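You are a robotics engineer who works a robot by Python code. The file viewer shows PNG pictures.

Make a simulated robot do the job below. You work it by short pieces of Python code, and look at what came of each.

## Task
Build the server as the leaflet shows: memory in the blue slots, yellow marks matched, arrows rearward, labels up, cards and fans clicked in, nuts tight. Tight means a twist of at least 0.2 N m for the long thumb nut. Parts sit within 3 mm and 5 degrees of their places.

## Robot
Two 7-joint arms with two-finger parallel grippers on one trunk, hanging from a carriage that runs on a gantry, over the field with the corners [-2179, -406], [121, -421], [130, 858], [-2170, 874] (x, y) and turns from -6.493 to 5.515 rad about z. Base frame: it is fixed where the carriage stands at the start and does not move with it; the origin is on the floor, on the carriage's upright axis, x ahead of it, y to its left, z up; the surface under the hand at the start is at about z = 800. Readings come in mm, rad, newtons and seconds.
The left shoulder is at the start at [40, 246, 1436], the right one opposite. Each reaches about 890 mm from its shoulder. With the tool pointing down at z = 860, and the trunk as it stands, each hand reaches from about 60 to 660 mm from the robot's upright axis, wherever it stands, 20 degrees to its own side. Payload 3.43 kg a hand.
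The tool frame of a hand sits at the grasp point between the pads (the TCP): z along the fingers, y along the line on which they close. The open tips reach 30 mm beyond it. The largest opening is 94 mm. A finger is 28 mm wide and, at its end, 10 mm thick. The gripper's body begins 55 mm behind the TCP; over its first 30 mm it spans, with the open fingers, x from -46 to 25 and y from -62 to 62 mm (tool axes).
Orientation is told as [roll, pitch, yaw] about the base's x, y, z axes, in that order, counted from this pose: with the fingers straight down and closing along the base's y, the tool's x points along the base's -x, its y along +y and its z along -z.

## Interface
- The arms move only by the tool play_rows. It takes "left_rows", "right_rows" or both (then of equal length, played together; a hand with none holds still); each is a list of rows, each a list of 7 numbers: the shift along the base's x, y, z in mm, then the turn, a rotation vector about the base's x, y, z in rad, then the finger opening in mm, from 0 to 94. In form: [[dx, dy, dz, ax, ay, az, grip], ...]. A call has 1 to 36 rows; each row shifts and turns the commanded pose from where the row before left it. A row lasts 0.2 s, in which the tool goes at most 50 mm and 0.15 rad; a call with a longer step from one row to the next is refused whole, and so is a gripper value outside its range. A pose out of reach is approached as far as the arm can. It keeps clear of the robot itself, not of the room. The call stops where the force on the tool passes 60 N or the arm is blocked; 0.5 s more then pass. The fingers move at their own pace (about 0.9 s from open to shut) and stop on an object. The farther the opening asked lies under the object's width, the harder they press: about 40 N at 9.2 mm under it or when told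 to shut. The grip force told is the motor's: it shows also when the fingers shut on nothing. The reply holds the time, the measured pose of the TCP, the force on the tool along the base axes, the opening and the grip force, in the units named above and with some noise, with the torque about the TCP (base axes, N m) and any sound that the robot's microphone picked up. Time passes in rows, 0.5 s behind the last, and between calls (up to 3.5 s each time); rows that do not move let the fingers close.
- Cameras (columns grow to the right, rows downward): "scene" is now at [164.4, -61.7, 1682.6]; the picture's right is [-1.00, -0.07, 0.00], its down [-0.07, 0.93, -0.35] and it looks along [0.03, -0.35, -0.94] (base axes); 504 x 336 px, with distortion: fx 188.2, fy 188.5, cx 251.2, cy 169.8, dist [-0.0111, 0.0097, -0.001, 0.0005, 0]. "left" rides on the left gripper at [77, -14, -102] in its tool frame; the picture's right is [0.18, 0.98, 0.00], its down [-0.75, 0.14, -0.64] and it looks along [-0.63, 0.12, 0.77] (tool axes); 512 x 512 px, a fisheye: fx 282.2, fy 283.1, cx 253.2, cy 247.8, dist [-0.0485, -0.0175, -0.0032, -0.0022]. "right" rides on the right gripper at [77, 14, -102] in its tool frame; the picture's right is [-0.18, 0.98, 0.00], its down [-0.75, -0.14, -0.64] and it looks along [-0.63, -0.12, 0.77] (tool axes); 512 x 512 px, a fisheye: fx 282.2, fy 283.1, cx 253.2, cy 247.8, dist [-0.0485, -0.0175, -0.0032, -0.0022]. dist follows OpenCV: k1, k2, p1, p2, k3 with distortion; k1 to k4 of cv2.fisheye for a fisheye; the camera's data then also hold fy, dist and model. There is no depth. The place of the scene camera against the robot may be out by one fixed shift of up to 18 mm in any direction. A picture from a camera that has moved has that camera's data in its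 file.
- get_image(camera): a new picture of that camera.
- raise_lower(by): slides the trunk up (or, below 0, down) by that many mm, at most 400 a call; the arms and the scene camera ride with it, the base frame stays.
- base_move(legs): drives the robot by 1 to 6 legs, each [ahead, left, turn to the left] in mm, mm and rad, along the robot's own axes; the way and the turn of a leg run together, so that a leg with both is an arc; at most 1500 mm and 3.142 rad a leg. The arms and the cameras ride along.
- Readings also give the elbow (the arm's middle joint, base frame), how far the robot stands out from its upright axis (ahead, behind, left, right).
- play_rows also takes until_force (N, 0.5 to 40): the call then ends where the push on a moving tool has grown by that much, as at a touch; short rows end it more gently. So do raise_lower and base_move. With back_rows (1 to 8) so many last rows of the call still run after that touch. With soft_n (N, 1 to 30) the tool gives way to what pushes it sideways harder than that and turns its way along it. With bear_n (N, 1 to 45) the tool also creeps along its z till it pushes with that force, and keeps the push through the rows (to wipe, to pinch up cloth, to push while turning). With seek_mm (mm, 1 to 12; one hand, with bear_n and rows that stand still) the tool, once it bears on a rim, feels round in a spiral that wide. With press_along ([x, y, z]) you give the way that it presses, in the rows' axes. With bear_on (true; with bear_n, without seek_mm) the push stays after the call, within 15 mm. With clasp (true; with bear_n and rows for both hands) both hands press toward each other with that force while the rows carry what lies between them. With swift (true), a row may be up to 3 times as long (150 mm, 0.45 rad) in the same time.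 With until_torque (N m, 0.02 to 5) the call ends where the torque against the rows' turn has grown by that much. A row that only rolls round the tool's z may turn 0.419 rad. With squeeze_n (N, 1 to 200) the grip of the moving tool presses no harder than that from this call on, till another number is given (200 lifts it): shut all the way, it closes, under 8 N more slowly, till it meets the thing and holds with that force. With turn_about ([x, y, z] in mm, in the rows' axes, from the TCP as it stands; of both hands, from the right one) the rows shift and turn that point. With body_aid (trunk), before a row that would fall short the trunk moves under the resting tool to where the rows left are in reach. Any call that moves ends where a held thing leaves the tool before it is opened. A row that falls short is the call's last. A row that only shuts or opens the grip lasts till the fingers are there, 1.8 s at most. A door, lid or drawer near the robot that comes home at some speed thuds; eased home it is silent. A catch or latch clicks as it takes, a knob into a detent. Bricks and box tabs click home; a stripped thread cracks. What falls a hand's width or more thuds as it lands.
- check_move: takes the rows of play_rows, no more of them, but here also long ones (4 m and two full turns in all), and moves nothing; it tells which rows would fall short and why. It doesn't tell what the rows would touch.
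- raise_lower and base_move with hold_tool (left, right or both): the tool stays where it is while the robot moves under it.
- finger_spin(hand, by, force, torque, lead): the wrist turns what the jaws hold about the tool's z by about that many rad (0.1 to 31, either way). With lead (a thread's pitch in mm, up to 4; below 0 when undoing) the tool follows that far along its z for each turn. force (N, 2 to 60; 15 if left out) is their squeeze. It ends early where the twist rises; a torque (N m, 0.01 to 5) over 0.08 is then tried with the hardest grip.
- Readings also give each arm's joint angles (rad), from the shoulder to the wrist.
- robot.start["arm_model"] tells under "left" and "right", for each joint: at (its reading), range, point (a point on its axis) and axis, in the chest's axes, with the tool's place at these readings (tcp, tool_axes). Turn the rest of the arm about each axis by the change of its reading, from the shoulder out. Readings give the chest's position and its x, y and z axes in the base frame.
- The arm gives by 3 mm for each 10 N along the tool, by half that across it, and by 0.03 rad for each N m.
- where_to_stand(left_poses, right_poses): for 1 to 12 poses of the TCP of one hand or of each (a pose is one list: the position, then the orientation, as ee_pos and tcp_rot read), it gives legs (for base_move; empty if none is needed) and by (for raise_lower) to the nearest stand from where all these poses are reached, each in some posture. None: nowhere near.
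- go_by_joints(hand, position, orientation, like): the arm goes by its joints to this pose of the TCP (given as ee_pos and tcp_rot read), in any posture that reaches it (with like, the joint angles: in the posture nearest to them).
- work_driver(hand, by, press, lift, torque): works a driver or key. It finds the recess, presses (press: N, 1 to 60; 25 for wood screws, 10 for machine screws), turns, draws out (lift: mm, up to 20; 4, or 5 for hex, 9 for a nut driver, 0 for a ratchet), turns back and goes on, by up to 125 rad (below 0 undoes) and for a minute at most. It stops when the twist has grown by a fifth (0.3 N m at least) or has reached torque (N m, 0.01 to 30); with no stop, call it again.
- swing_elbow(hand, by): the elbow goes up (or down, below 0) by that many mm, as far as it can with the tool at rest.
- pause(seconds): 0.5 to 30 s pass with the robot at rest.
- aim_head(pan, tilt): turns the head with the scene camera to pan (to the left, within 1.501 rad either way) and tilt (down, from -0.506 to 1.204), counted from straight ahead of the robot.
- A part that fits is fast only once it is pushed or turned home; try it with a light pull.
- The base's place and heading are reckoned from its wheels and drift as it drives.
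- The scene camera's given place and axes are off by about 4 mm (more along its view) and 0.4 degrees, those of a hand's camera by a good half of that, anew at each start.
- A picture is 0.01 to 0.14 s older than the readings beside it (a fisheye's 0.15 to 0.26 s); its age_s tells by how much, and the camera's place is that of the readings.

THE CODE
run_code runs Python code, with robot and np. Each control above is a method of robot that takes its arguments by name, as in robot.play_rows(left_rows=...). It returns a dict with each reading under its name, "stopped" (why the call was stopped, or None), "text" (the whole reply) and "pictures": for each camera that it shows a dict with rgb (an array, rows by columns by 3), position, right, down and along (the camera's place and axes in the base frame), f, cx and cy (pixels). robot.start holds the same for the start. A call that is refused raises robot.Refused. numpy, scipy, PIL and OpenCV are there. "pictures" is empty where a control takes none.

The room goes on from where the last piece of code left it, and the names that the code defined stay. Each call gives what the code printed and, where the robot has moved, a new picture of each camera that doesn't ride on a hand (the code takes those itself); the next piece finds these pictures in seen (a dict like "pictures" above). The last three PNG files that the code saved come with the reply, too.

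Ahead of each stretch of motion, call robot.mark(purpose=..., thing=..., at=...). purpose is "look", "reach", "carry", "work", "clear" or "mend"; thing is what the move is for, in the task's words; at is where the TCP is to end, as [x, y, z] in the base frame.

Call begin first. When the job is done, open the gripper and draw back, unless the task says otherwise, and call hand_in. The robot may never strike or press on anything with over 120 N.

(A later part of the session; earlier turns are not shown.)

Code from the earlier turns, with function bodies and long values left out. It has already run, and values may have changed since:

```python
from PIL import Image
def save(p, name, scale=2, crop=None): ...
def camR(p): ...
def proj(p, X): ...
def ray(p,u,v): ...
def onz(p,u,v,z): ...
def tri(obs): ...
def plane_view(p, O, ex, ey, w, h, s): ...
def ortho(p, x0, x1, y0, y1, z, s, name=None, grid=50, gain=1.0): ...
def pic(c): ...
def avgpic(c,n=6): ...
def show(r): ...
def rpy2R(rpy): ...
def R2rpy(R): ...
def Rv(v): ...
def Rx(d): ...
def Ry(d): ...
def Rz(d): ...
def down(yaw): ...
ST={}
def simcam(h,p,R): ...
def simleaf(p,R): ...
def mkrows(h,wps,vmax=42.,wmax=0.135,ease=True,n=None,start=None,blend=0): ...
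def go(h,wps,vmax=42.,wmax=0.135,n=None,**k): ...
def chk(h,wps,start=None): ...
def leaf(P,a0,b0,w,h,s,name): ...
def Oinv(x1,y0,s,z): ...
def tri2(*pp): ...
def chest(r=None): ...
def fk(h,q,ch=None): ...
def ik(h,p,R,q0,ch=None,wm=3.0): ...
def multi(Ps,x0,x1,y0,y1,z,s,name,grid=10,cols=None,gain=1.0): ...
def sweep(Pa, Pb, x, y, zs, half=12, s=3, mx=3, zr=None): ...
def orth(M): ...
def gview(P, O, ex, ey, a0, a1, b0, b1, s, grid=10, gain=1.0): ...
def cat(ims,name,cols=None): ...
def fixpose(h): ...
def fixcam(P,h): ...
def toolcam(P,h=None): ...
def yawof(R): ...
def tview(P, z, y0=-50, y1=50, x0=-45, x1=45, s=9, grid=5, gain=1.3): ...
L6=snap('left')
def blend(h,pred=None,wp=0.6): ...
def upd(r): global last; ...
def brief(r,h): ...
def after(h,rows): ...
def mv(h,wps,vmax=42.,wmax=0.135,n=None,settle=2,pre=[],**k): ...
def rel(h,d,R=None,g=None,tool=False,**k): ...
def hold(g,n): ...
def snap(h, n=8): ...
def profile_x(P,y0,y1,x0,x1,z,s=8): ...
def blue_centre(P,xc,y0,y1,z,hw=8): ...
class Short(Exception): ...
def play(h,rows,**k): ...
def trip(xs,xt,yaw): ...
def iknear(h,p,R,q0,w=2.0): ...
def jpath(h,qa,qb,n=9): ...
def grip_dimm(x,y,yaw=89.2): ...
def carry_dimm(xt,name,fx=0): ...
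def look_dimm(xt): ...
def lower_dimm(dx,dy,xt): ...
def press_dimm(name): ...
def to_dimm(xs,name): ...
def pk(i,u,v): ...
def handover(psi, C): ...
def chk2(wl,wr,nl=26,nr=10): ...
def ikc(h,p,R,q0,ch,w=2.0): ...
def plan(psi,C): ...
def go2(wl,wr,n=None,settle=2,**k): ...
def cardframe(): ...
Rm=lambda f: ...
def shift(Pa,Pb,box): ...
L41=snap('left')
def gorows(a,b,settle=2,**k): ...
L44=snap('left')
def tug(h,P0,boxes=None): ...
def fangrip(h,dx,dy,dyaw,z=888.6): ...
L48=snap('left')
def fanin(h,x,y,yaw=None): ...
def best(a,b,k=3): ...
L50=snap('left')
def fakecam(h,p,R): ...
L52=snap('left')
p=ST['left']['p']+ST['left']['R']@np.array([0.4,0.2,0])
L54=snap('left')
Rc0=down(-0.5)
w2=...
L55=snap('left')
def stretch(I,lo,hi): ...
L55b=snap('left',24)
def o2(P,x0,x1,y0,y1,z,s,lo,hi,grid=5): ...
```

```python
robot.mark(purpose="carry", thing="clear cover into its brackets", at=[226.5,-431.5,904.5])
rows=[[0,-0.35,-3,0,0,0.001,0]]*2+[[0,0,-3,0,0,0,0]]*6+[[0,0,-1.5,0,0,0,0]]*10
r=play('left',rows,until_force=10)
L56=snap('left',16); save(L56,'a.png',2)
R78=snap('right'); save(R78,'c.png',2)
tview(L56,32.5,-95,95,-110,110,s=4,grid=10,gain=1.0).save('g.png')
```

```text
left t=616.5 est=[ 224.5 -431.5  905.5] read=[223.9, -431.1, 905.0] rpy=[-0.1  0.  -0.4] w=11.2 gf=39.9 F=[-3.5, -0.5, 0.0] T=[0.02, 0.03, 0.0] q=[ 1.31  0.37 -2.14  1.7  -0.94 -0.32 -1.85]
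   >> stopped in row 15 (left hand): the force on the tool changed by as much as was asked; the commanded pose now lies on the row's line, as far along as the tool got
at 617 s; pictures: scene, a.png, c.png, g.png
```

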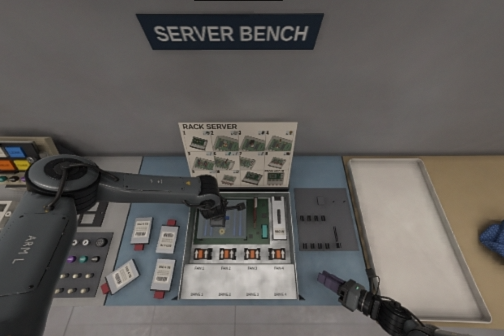

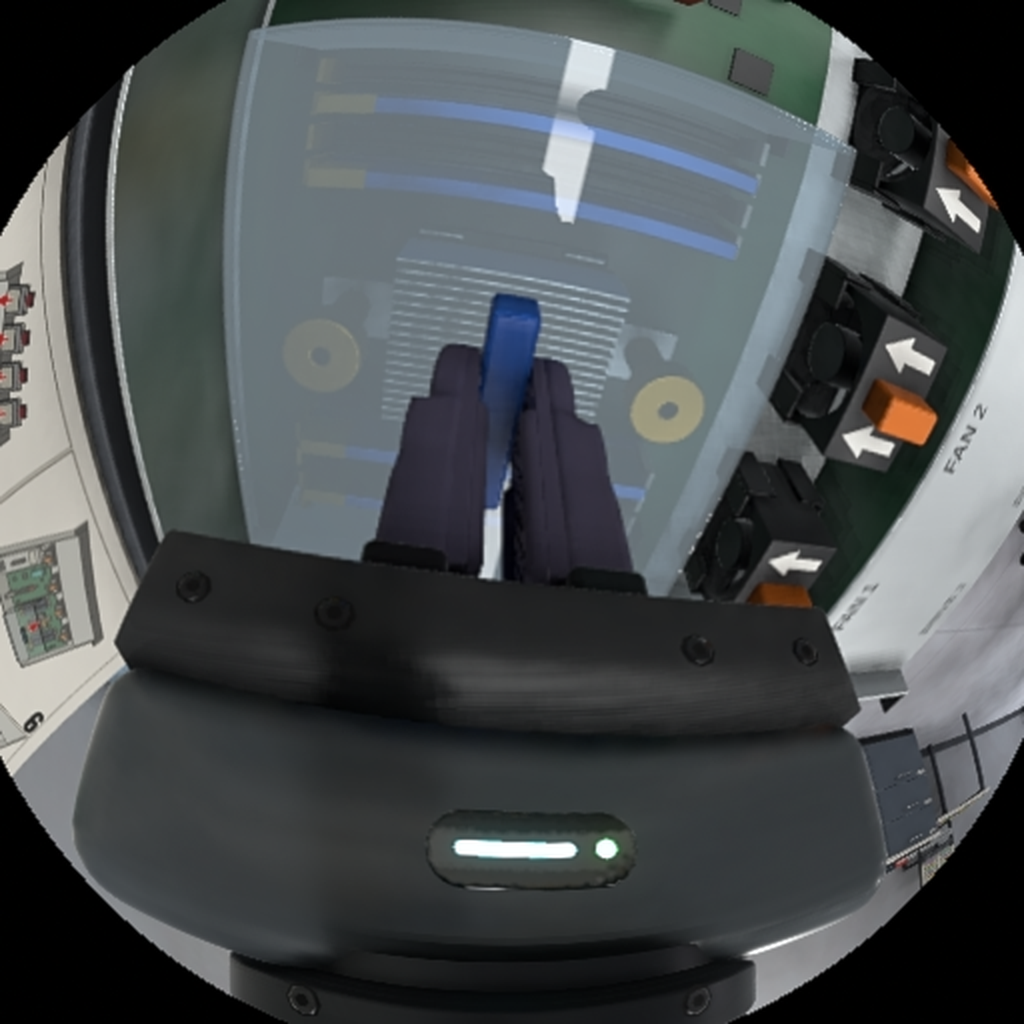

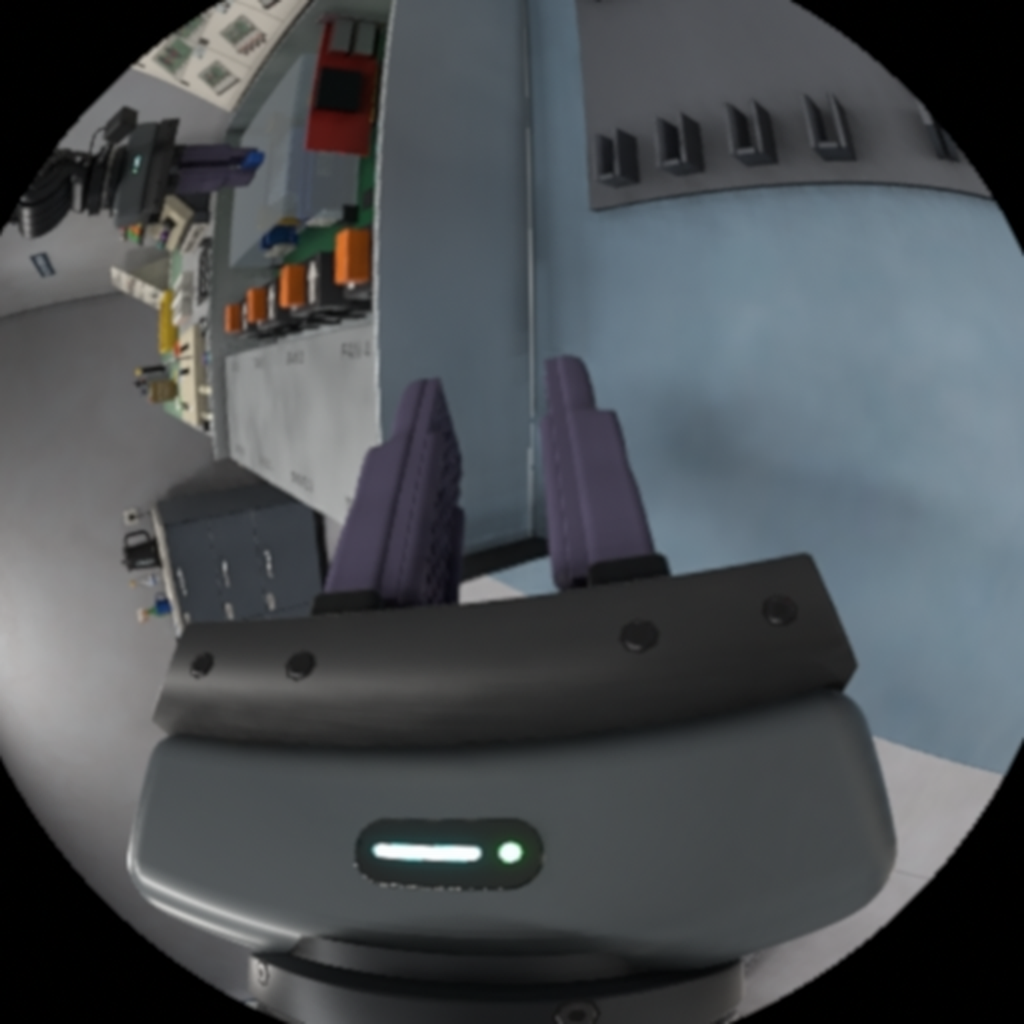

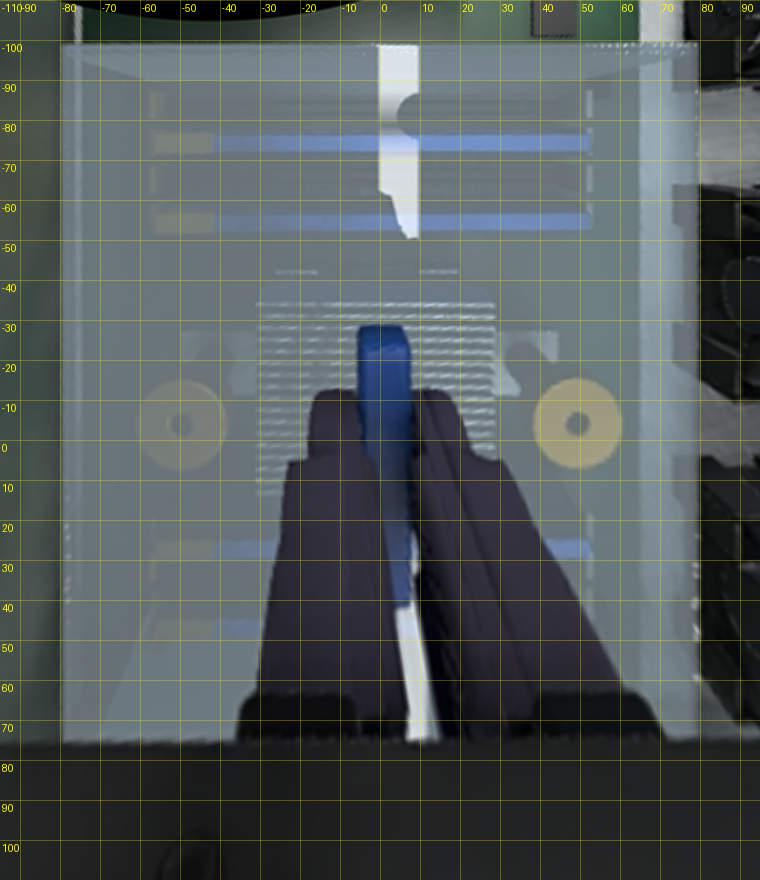

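```python
robot.mark(purpose="work", thing="press the clear cover home", at=[225,-431.5,904.5])
r=play('left',[[0,0,-1.2,0,0,0,0]]*8,until_force=18)
multi([L52,L6,L44,L50],420,530,-450,-285,814,3.3,'b.png',grid=10,gain=1.0)
Rd1=down(84.7)
wD1=[([225,-431.5,940],None,24),([260,-431,965],down(8),24),([440,-424,950],Rd1,50),([466,-424,915],Rd1,50),([466,-424,868],Rd1,50)]
r=chk('left',wD1+[([466,-424,832],Rd1,50)])
```

```text
left t=618.6 est=[ 224.6 -430.6  905.3] read=[223.8, -430.6, 904.9] rpy=[-0.2  0.  -0.4] w=11.2 gf=40.1 F=[-0.6, -0.4, 0.1] T=[-0.06, 0.08, 0.11] q=[ 1.31  0.37 -2.14  1.7  -0.94 -0.32 -1.85]
   >> stopped in row 8 (left hand): the force on the tool changed by as much as was asked; the commanded pose now lies on the row's line, as far along as the tool got
every row is in reach
at 619 s; pictures: scene, b.png
```

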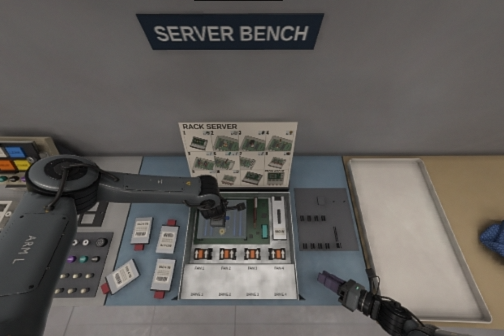

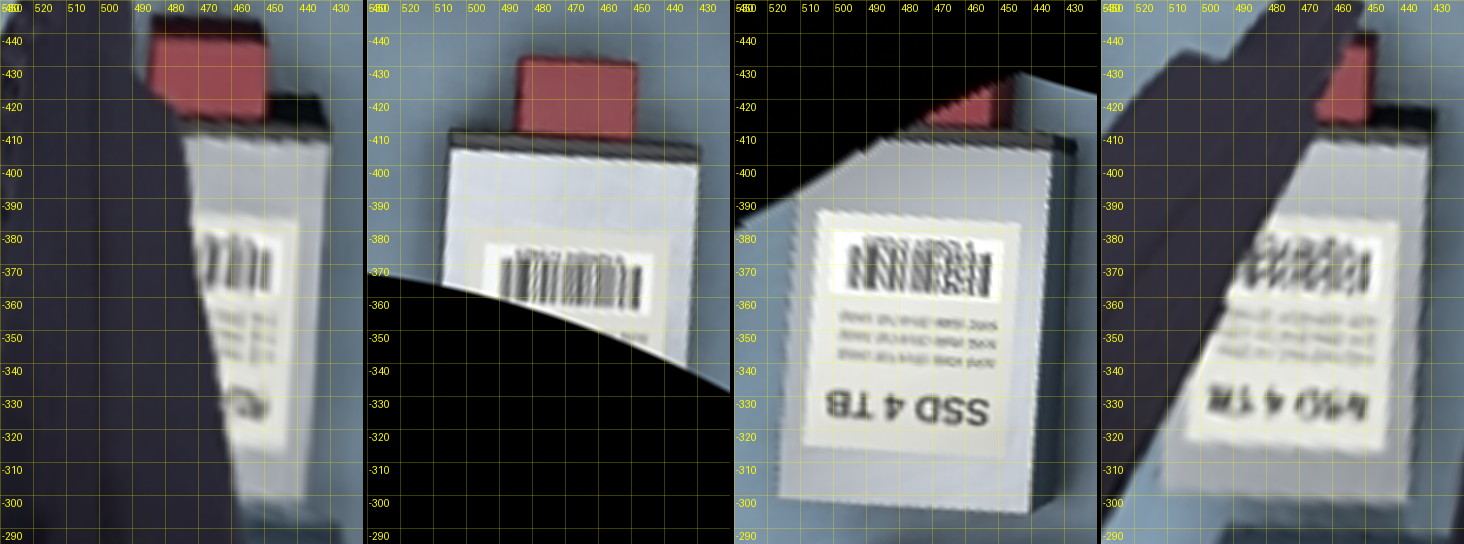

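```python
robot.mark(purpose="clear", thing="clear cover", at=[225,-431,940])
r=play('left',hold(24,1))
Rd1=down(85.7)
wD1=[([225,-431,940],None,24),([260,-431,965],down(8),24),([440,-427,950],Rd1,52),([467,-428,915],Rd1,52),([467,-428,866],Rd1,52)]
robot.mark(purpose="reach", thing="first drive's red tab", at=[467,-428,866])
r=mv('left',wD1,vmax=36)
L57=snap('left'); save(L57,'a.png',2)
cat([tview(L57,ST['left']['p'][2]-814,-55,55,-30,95,s=6.5,grid=5,gain=1.2),tview(L57,ST['left']['p'][2]-801,-55,55,-30,95,s=6.5,grid=5,gain=1.2)],'b.png')
```

```text
left t=619.4 est=[ 225.2 -430.8  905. ] read=[225.9, -430.7, 904.7] rpy=[-0.1  0.  -0.4] w=24.2 gf=0.0 F=[-0.1, -0.4, -0.2] T=[0.01, -0.03, -0.05] q=[ 1.31  0.38 -2.14  1.7  -0.94 -0.32 -1.85]
left t=623.2 est=[ 467.8 -428.   865.5] read=[467.5, -427.2, 864.3] rpy=[ 0.  -0.1 85.6] w=51.8 gf=0.2 F=[0.1, 0.5, -0.2] T=[-0.03, 0.01, -0.01] q=[ 1.17  0.95 -2.08  1.64 -0.74 -0.27 -1.02]
at 623 s; pictures: scene, a.png, b.png
```

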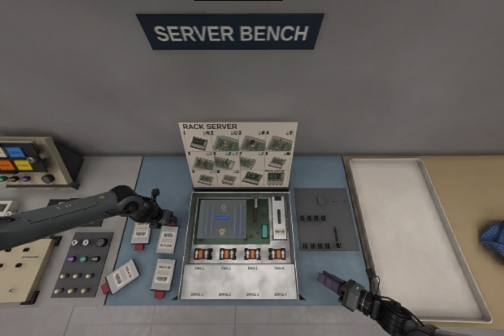

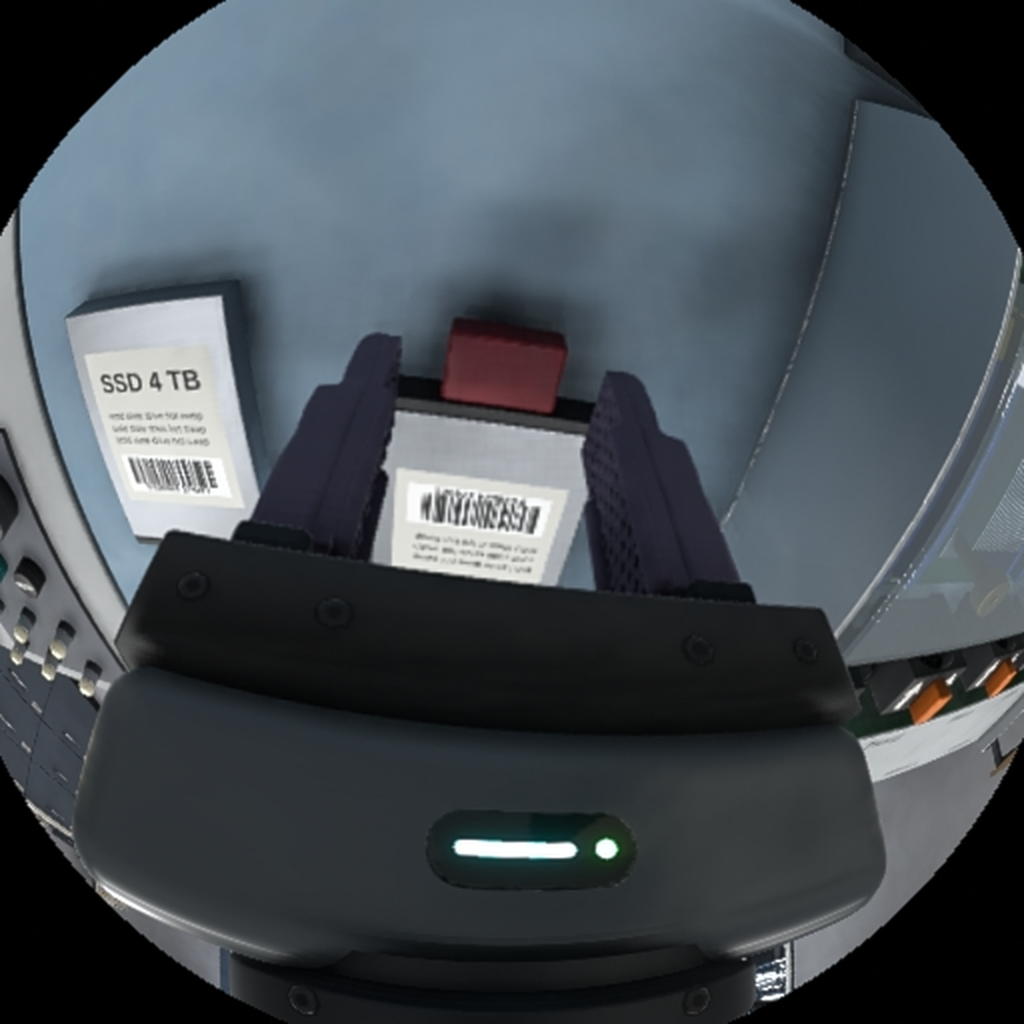

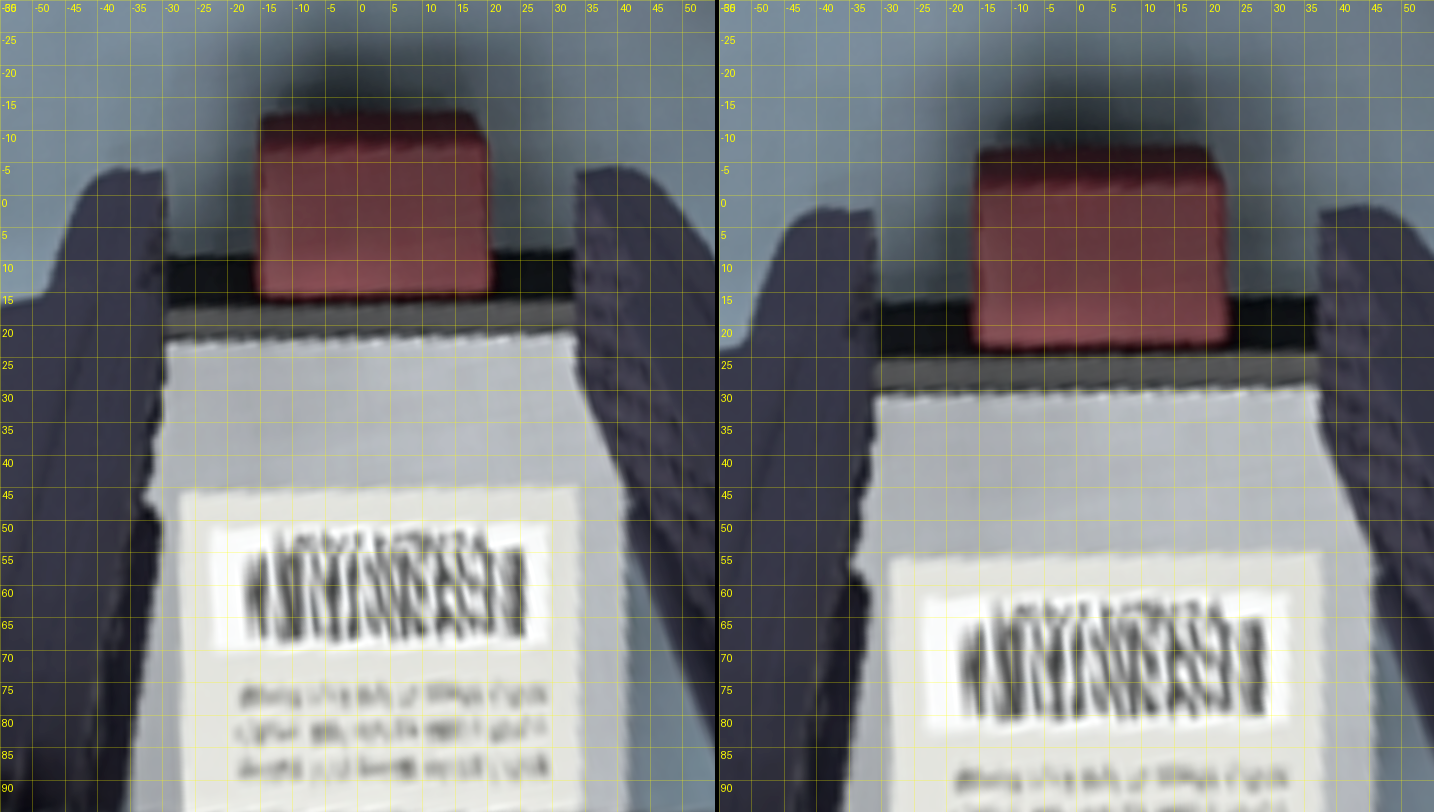

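```python
def tabgrip(dx,dy,dyaw,z=832.6):
    h='left'
    p=ST[h]['p']+ST[h]['R']@np.array([dx,dy,0]); y=yawof(ST[h]['R'])[2]+dyaw
    r=mv(h,[([p[0],p[1],z+17],down(y),46),([p[0],p[1],z],None,46)],vmax=13,settle=1)
    r=play(h,hold(20,2))
    P=snap(h); return P
L58=tabgrip(-0.3,2.5,1.1); save(L58,'a.png',2)
tview(L58,ST['left']['p'][2]-815.5,-55,55,-30,70,s=7,grid=5,gain=1.2).save('b.png')
```

```text
left t=624.3 est=[ 465.7 -427.4  832.3] read=[465.9, -427.3, 831.7] rpy=[ 0.1 -0.1 86.7] w=46.1 gf=0.0 F=[0.0, 0.3, -0.7] T=[-0.02, -0.03, 0.01] q=[ 1.1   0.89 -2.08  1.54 -0.68 -0.26 -1.02]
left t=625.2 est=[ 466.  -427.3  832.1] read=[465.9, -427.4, 831.6] rpy=[ 0.1 -0.1 86.6] w=35.1 gf=40.2 F=[0.2, -0.1, 0.2] T=[-0.01, -0.04, -0.01] q=[ 1.1   0.89 -2.08  1.53 -0.68 -0.26 -1.02]
at 625 s; pictures: scene, a.png, b.png
```

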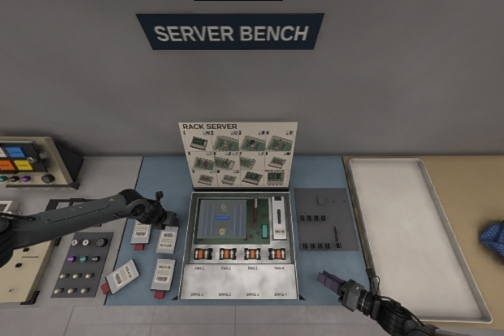

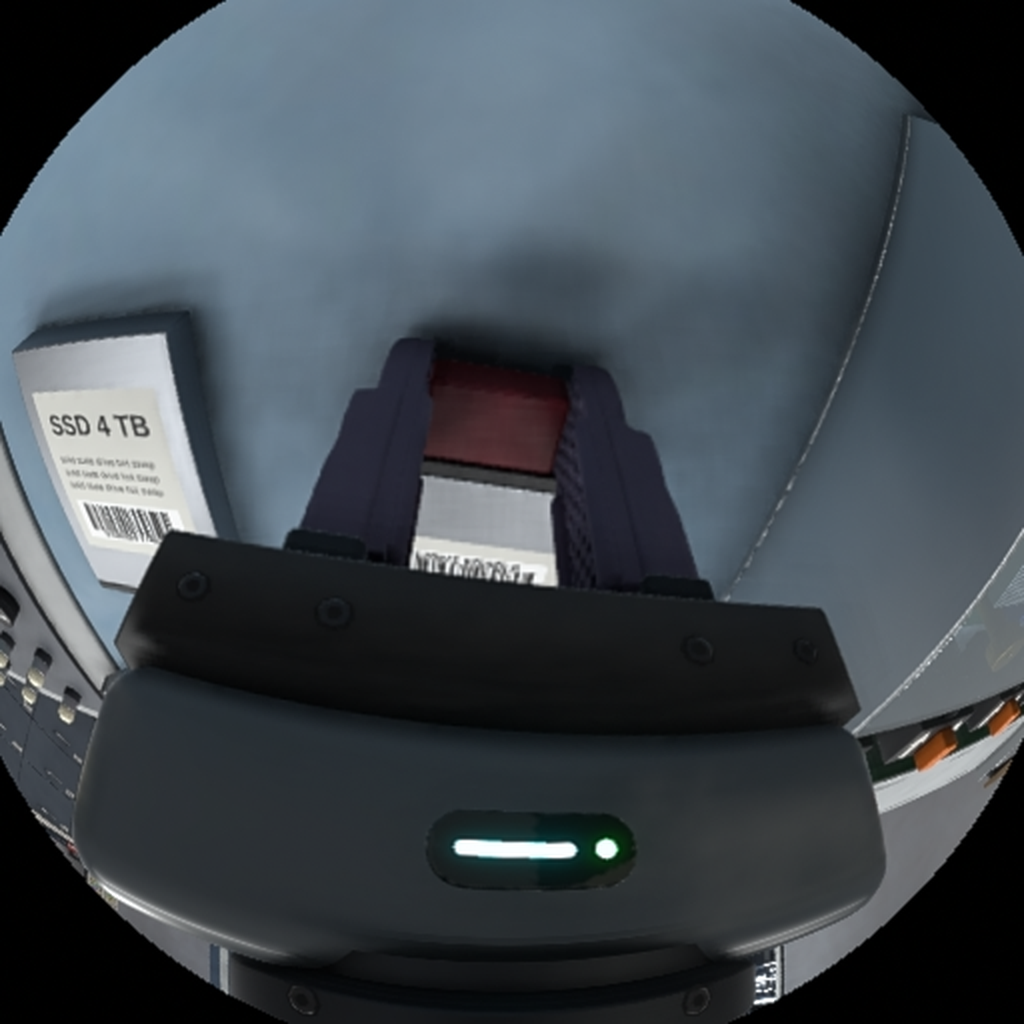

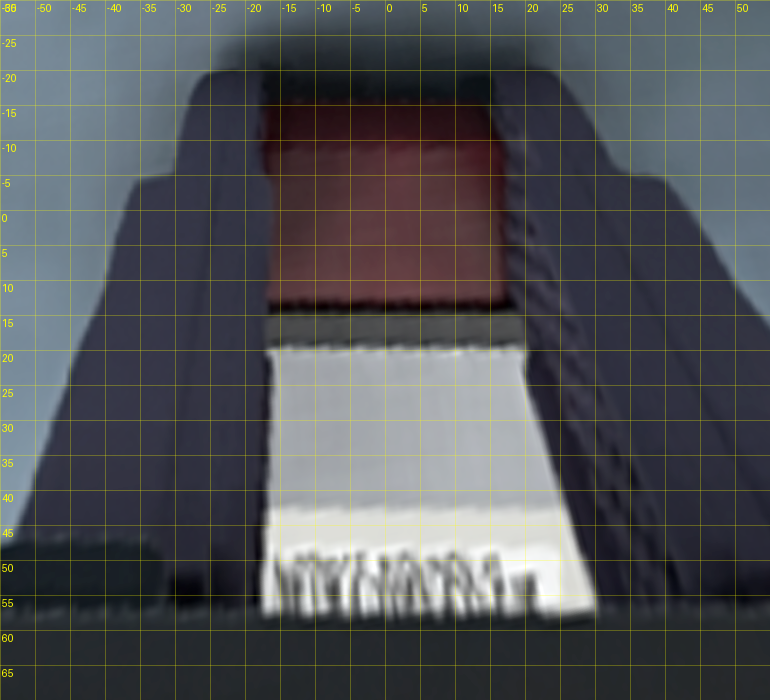

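```python
robot.mark(purpose="carry", thing="first drive to bay DRIVE 1", at=[466,-190,935])
p=ST['left']['p']
r=mv('left',[([p[0],p[1],850],None,20),([p[0],p[1]+12,935],None,20)],vmax=24,settle=2)
L59=snap('left')
print('drive in the grip',shift(L58,L59,(215,225,270,288)),shift(L58,L59,(215,265,270,288)),shift(L58,L59,(218,185,272,240)))
assert ST['left']['w']>33
r=upd(robot.base_move(legs=[[-240,0,0]])); blend('left'); blend('right'); brief(r,'left'); brief(r,'right'); print(r['robot x, y, heading'])
L60=snap('left'); R79=snap('right',16); save(L60,'a.png',2); save(R79,'c.png',2)
print('drive in the grip',shift(L58,L60,(215,225,270,288)),shift(L58,L60,(215,265,270,288)))
```

```text
left t=627.2 est=[ 465.7 -415.2  935. ] read=[464.2, -414.6, 935.3] rpy=[ 0.1  0.1 86.6] w=35.1 gf=39.9 F=[0.0, 0.3, -1.2] T=[-0.11, 0.02, 0.01] q=[ 1.31  1.09 -2.06  1.88 -0.9  -0.32 -0.92]
drive in the grip [0.   0.03] [-0.01  0.05] [-1.65  0.21]
left t=629.2 est=[ 467.5 -174.3  935.1] read=[466.0, -173.8, 934.9] rpy=[ 0.2 -0.  86.5] w=35.1 gf=40.2 F=[0.1, -0.6, -1.3] T=[-0.07, 0.02, 0.01] q=[ 1.31  1.09 -2.06  1.87 -0.9  -0.31 -0.92]
right t=629.2 est=[-167.6   39.   909. ] read=[-167.3, 38.1, 909.9] rpy=[-51.   24.   75.4] w=26.1 gf=0.1 F=[-0.9, 0.2, 0.2] T=[0.02, 0.02, 0.01] q=[ 0.45  1.33 -2.16  1.9   0.66  0.27 -1.55]
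[118.5, 177.3, -1.58]
drive in the grip [ 0.   -0.01] [0.   0.05]
at 629 s; pictures: scene, a.png, c.png
```

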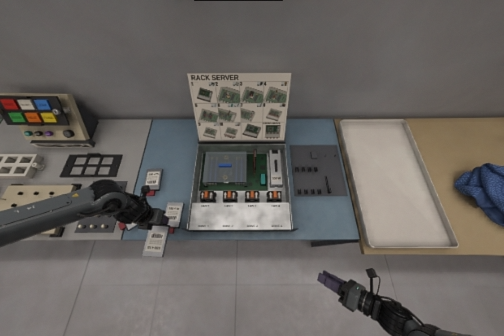

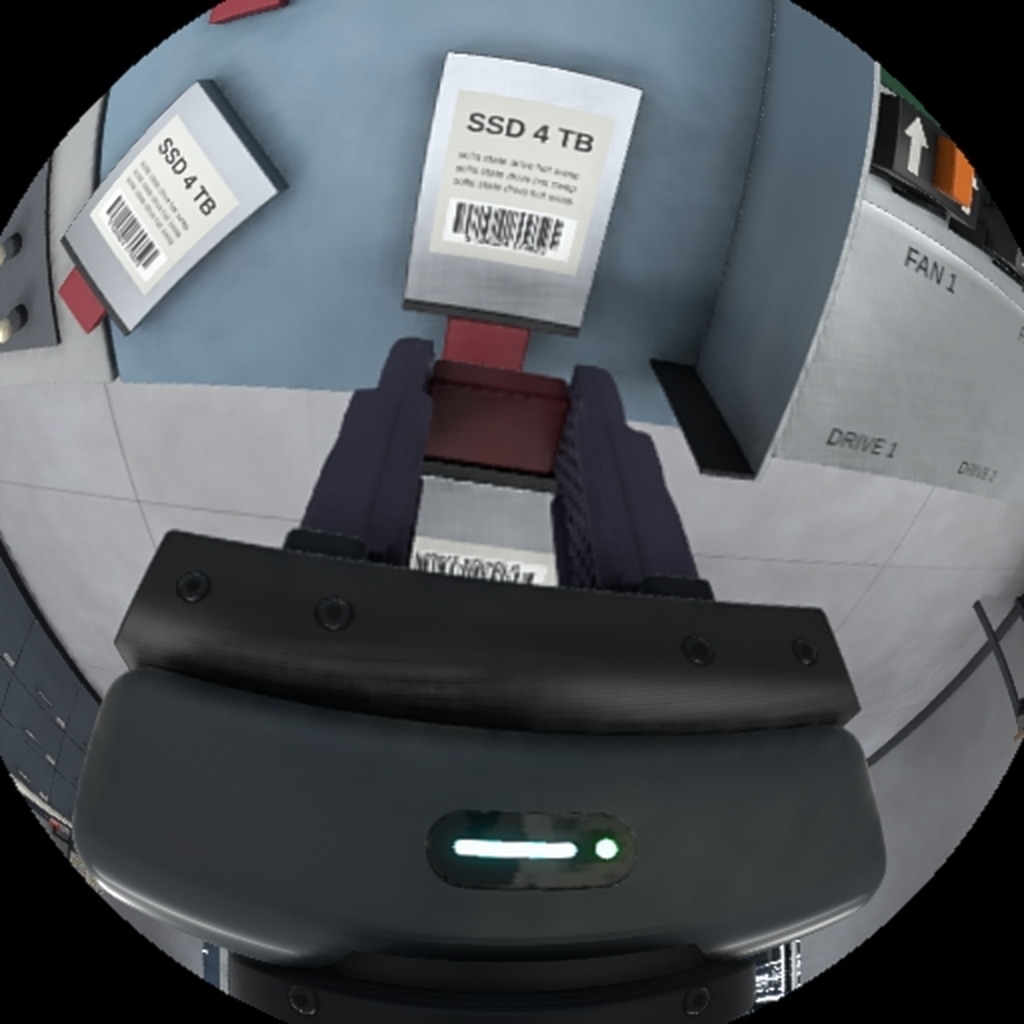

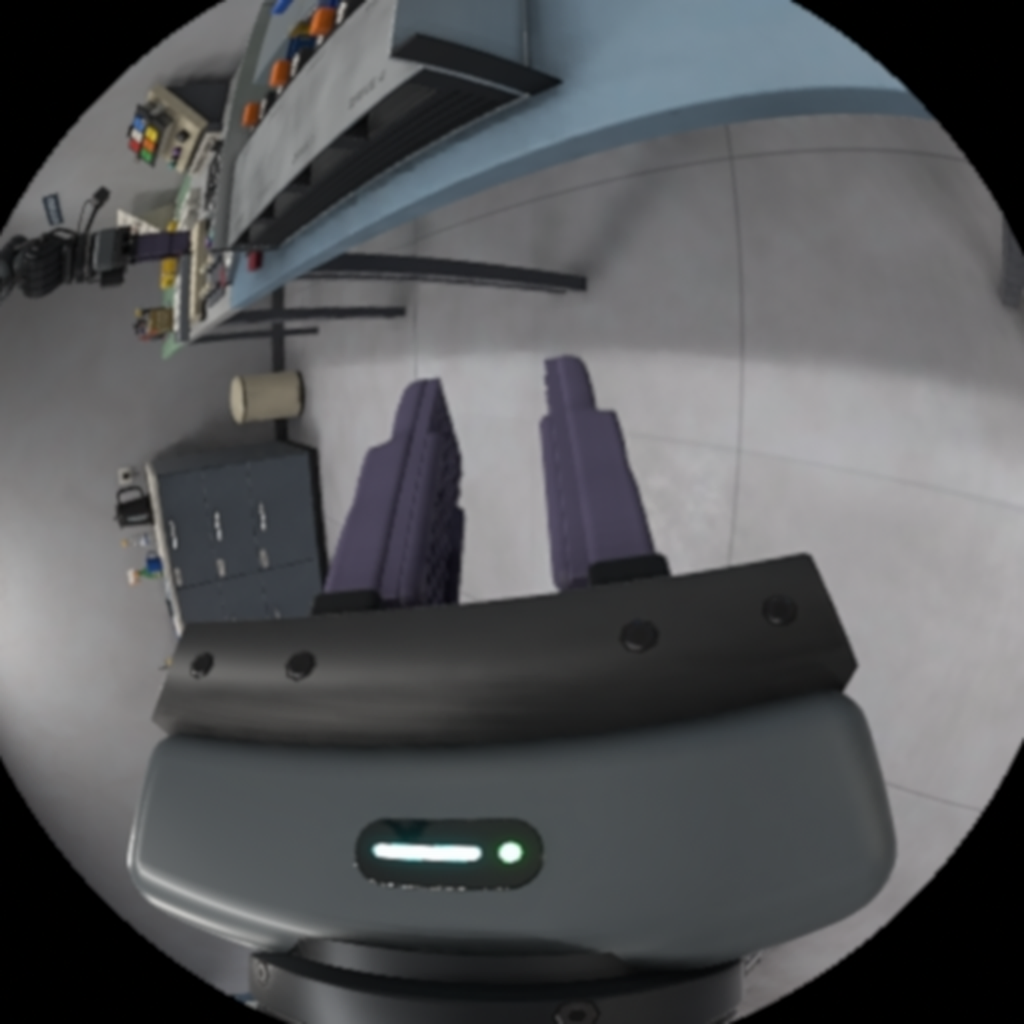

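```python
multi([L60,L44,L48,L55],270,400,-270,-120,880,2.9,'a.png',grid=10,gain=1.0)
def front(P,y,x0,x1,z0,z1,s,gain=1.8,grid=10):
    # seen from the front: right = -x, up = +z ; labels: -x and -z
    return gview(P,[0,y,0],[-1,0,0],[0,0,-1],-x1,-x0,-z1,-z0,s,grid,gain)
front(R79,-143,-90,390,790,895,3.2,2.0).save('b.png')
```

```text
at 629 s; pictures: a.png, b.png
```

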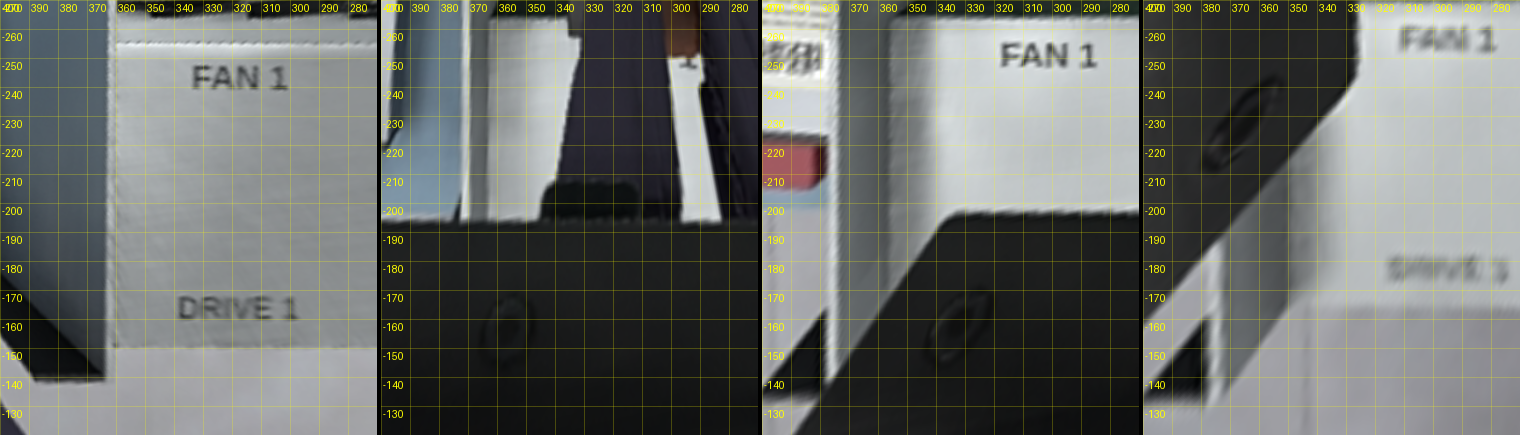

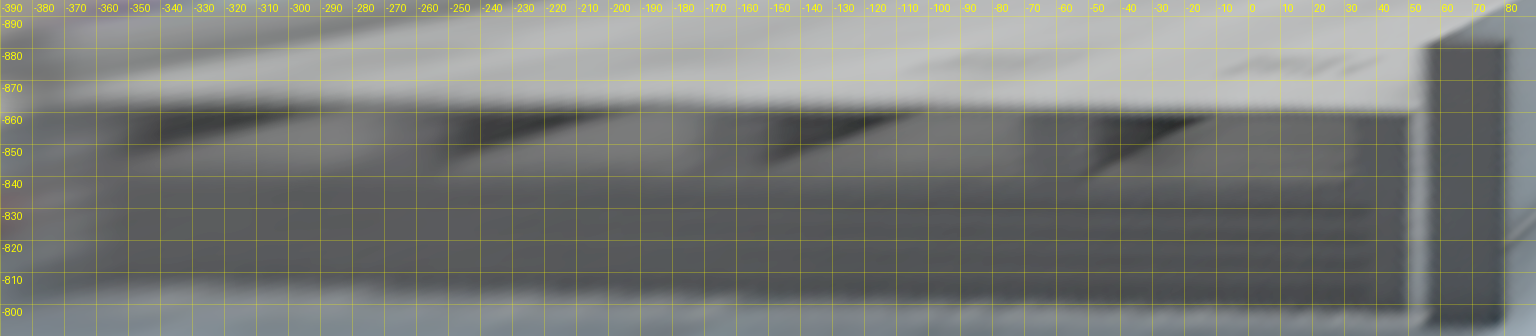

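```python
Ri=down(-90.4)
wI=[([400,-70,958],down(178),20),([310,-6,958],Ri,20)]
r=chk('left',wI+[([310,-4,873],Ri,20),([310,-128,873],Ri,20)])
for q in [(310,-6,958),(310,-4,873),(310,-128,873)]:
    print(iknear('left',np.array(q,float),Ri,ST['left']['q']+[0,0,0,0,0,0,3.3]))
```

```text
every row is in reach
(array([ 1.016,  0.815, -1.94 ,  2.319, -1.217, -0.799,  3.002]), np.float64(0.21076263197163622))
(array([ 0.963,  0.753, -2.114,  2.07 , -0.821, -0.817,  2.688]), np.float64(0.028000651216899))
(array([ 1.109,  0.683, -2.036,  1.837, -0.897, -0.53 ,  2.627]), np.float64(0.017038717773365953))
at 629 s; pictures: scene
```

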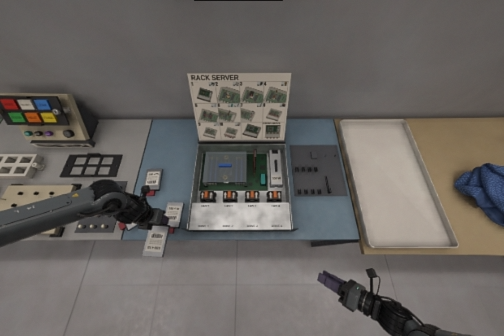

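```python
robot.mark(purpose="carry", thing="first drive to bay DRIVE 1", at=[310,-8,955])
wI=[([400,-75,955],down(178),20),([310,-10,955],Ri,20)]
r=mv('left',wI,wmax=0.125)
L61=snap('left',16); R80=snap('right',16); save(L61,'a.png',2)
print('drive in the grip',shift(L58,L61,(215,225,270,288)),shift(L58,L61,(215,265,270,288)))
front(L61,-139,130,400,790,880,5.5,1.8,5).save('b.png')
```

```text
left t=635.1 est=[309.7  -9.8 954.8] read=[309.4, -9.7, 954.6] rpy=[ -0.2  -0.  -90.4] w=35.1 gf=39.6 F=[0.1, 0.2, -2.2] T=[0.08, 0.0, 0.01] q=[ 0.96  0.83 -1.86  2.31 -1.25 -0.8   2.97]
drive in the grip [0.02 0.05] [-0.    0.33]
at 635 s; pictures: scene, a.png, b.png
```

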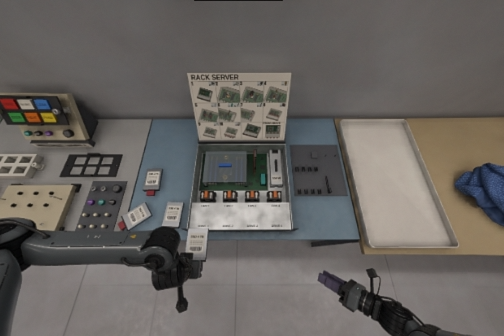

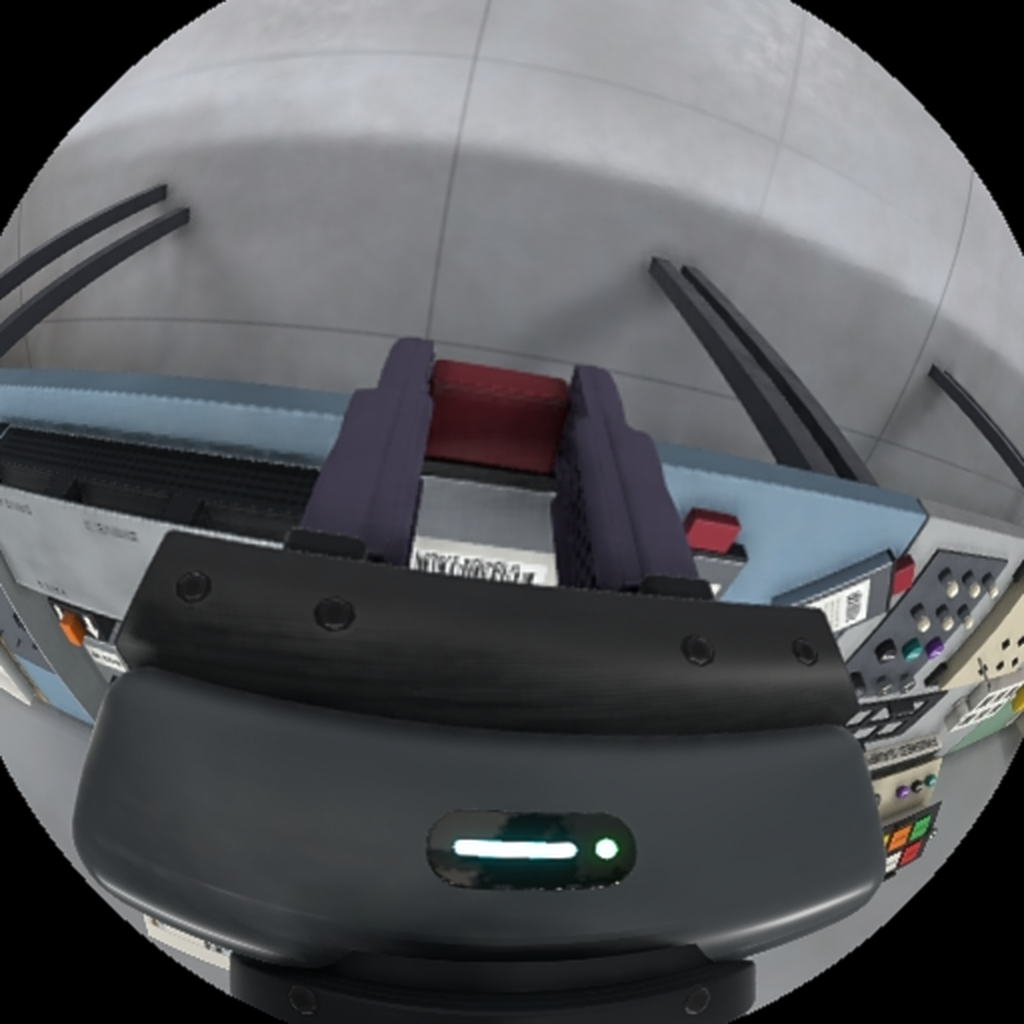

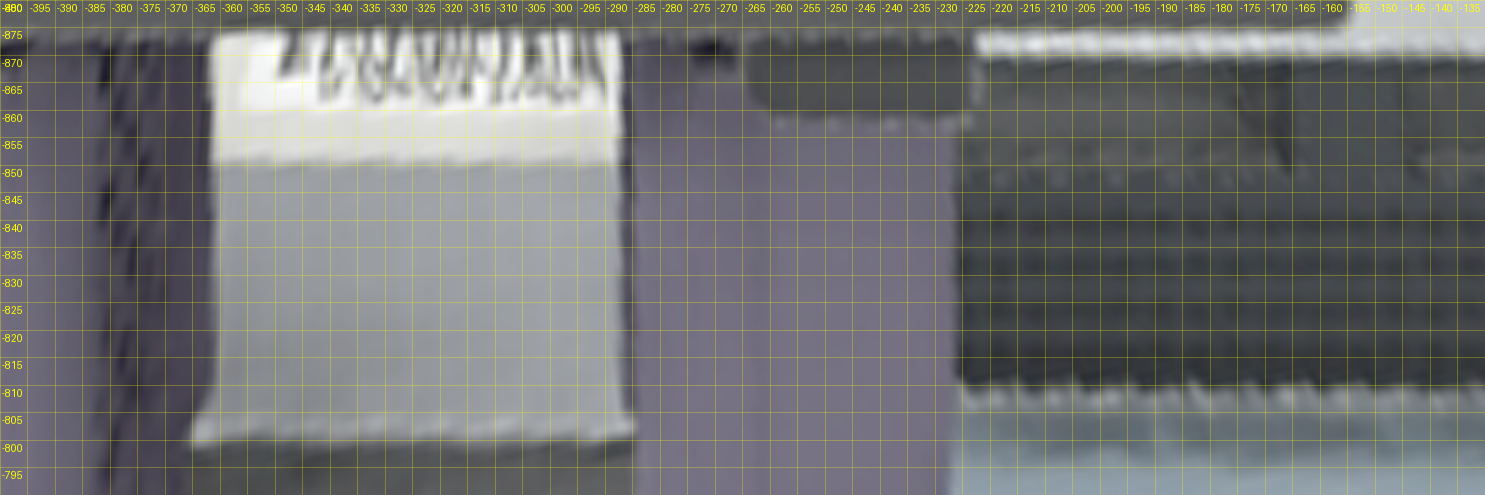

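```python
L61b=snap('left',40); R80b=snap('right',40)
def con(P,lo,hi):
    P2=dict(P); P2['rgb']=np.clip((P['rgb'].astype(float)-lo)/(hi-lo)*255,0,255).astype(np.uint8); return P2
print(L61b['rgb'].dtype, L61b['position'], R80b['position'])
A=front(con(L61b,10,55),-143.3,-65,235,795,875,5,1.0,5)
B=front(con(R80b,15,75),-143.3,-65,235,795,875,5,1.0,5)
C=Image.new('RGB',(A.width,A.height*2+5)); C.paste(A,(0,0)); C.paste(B,(0,A.height+5)); C.save('b.png')
multi([L61b],-70,240,-260,-120,865.2,4.8,'a.png',grid=10)
```

```text
uint8 [ 299.409   65.566 1057.508] [-266.736   12.095  987.61 ]
at 635 s; pictures: b.png, a.png
```

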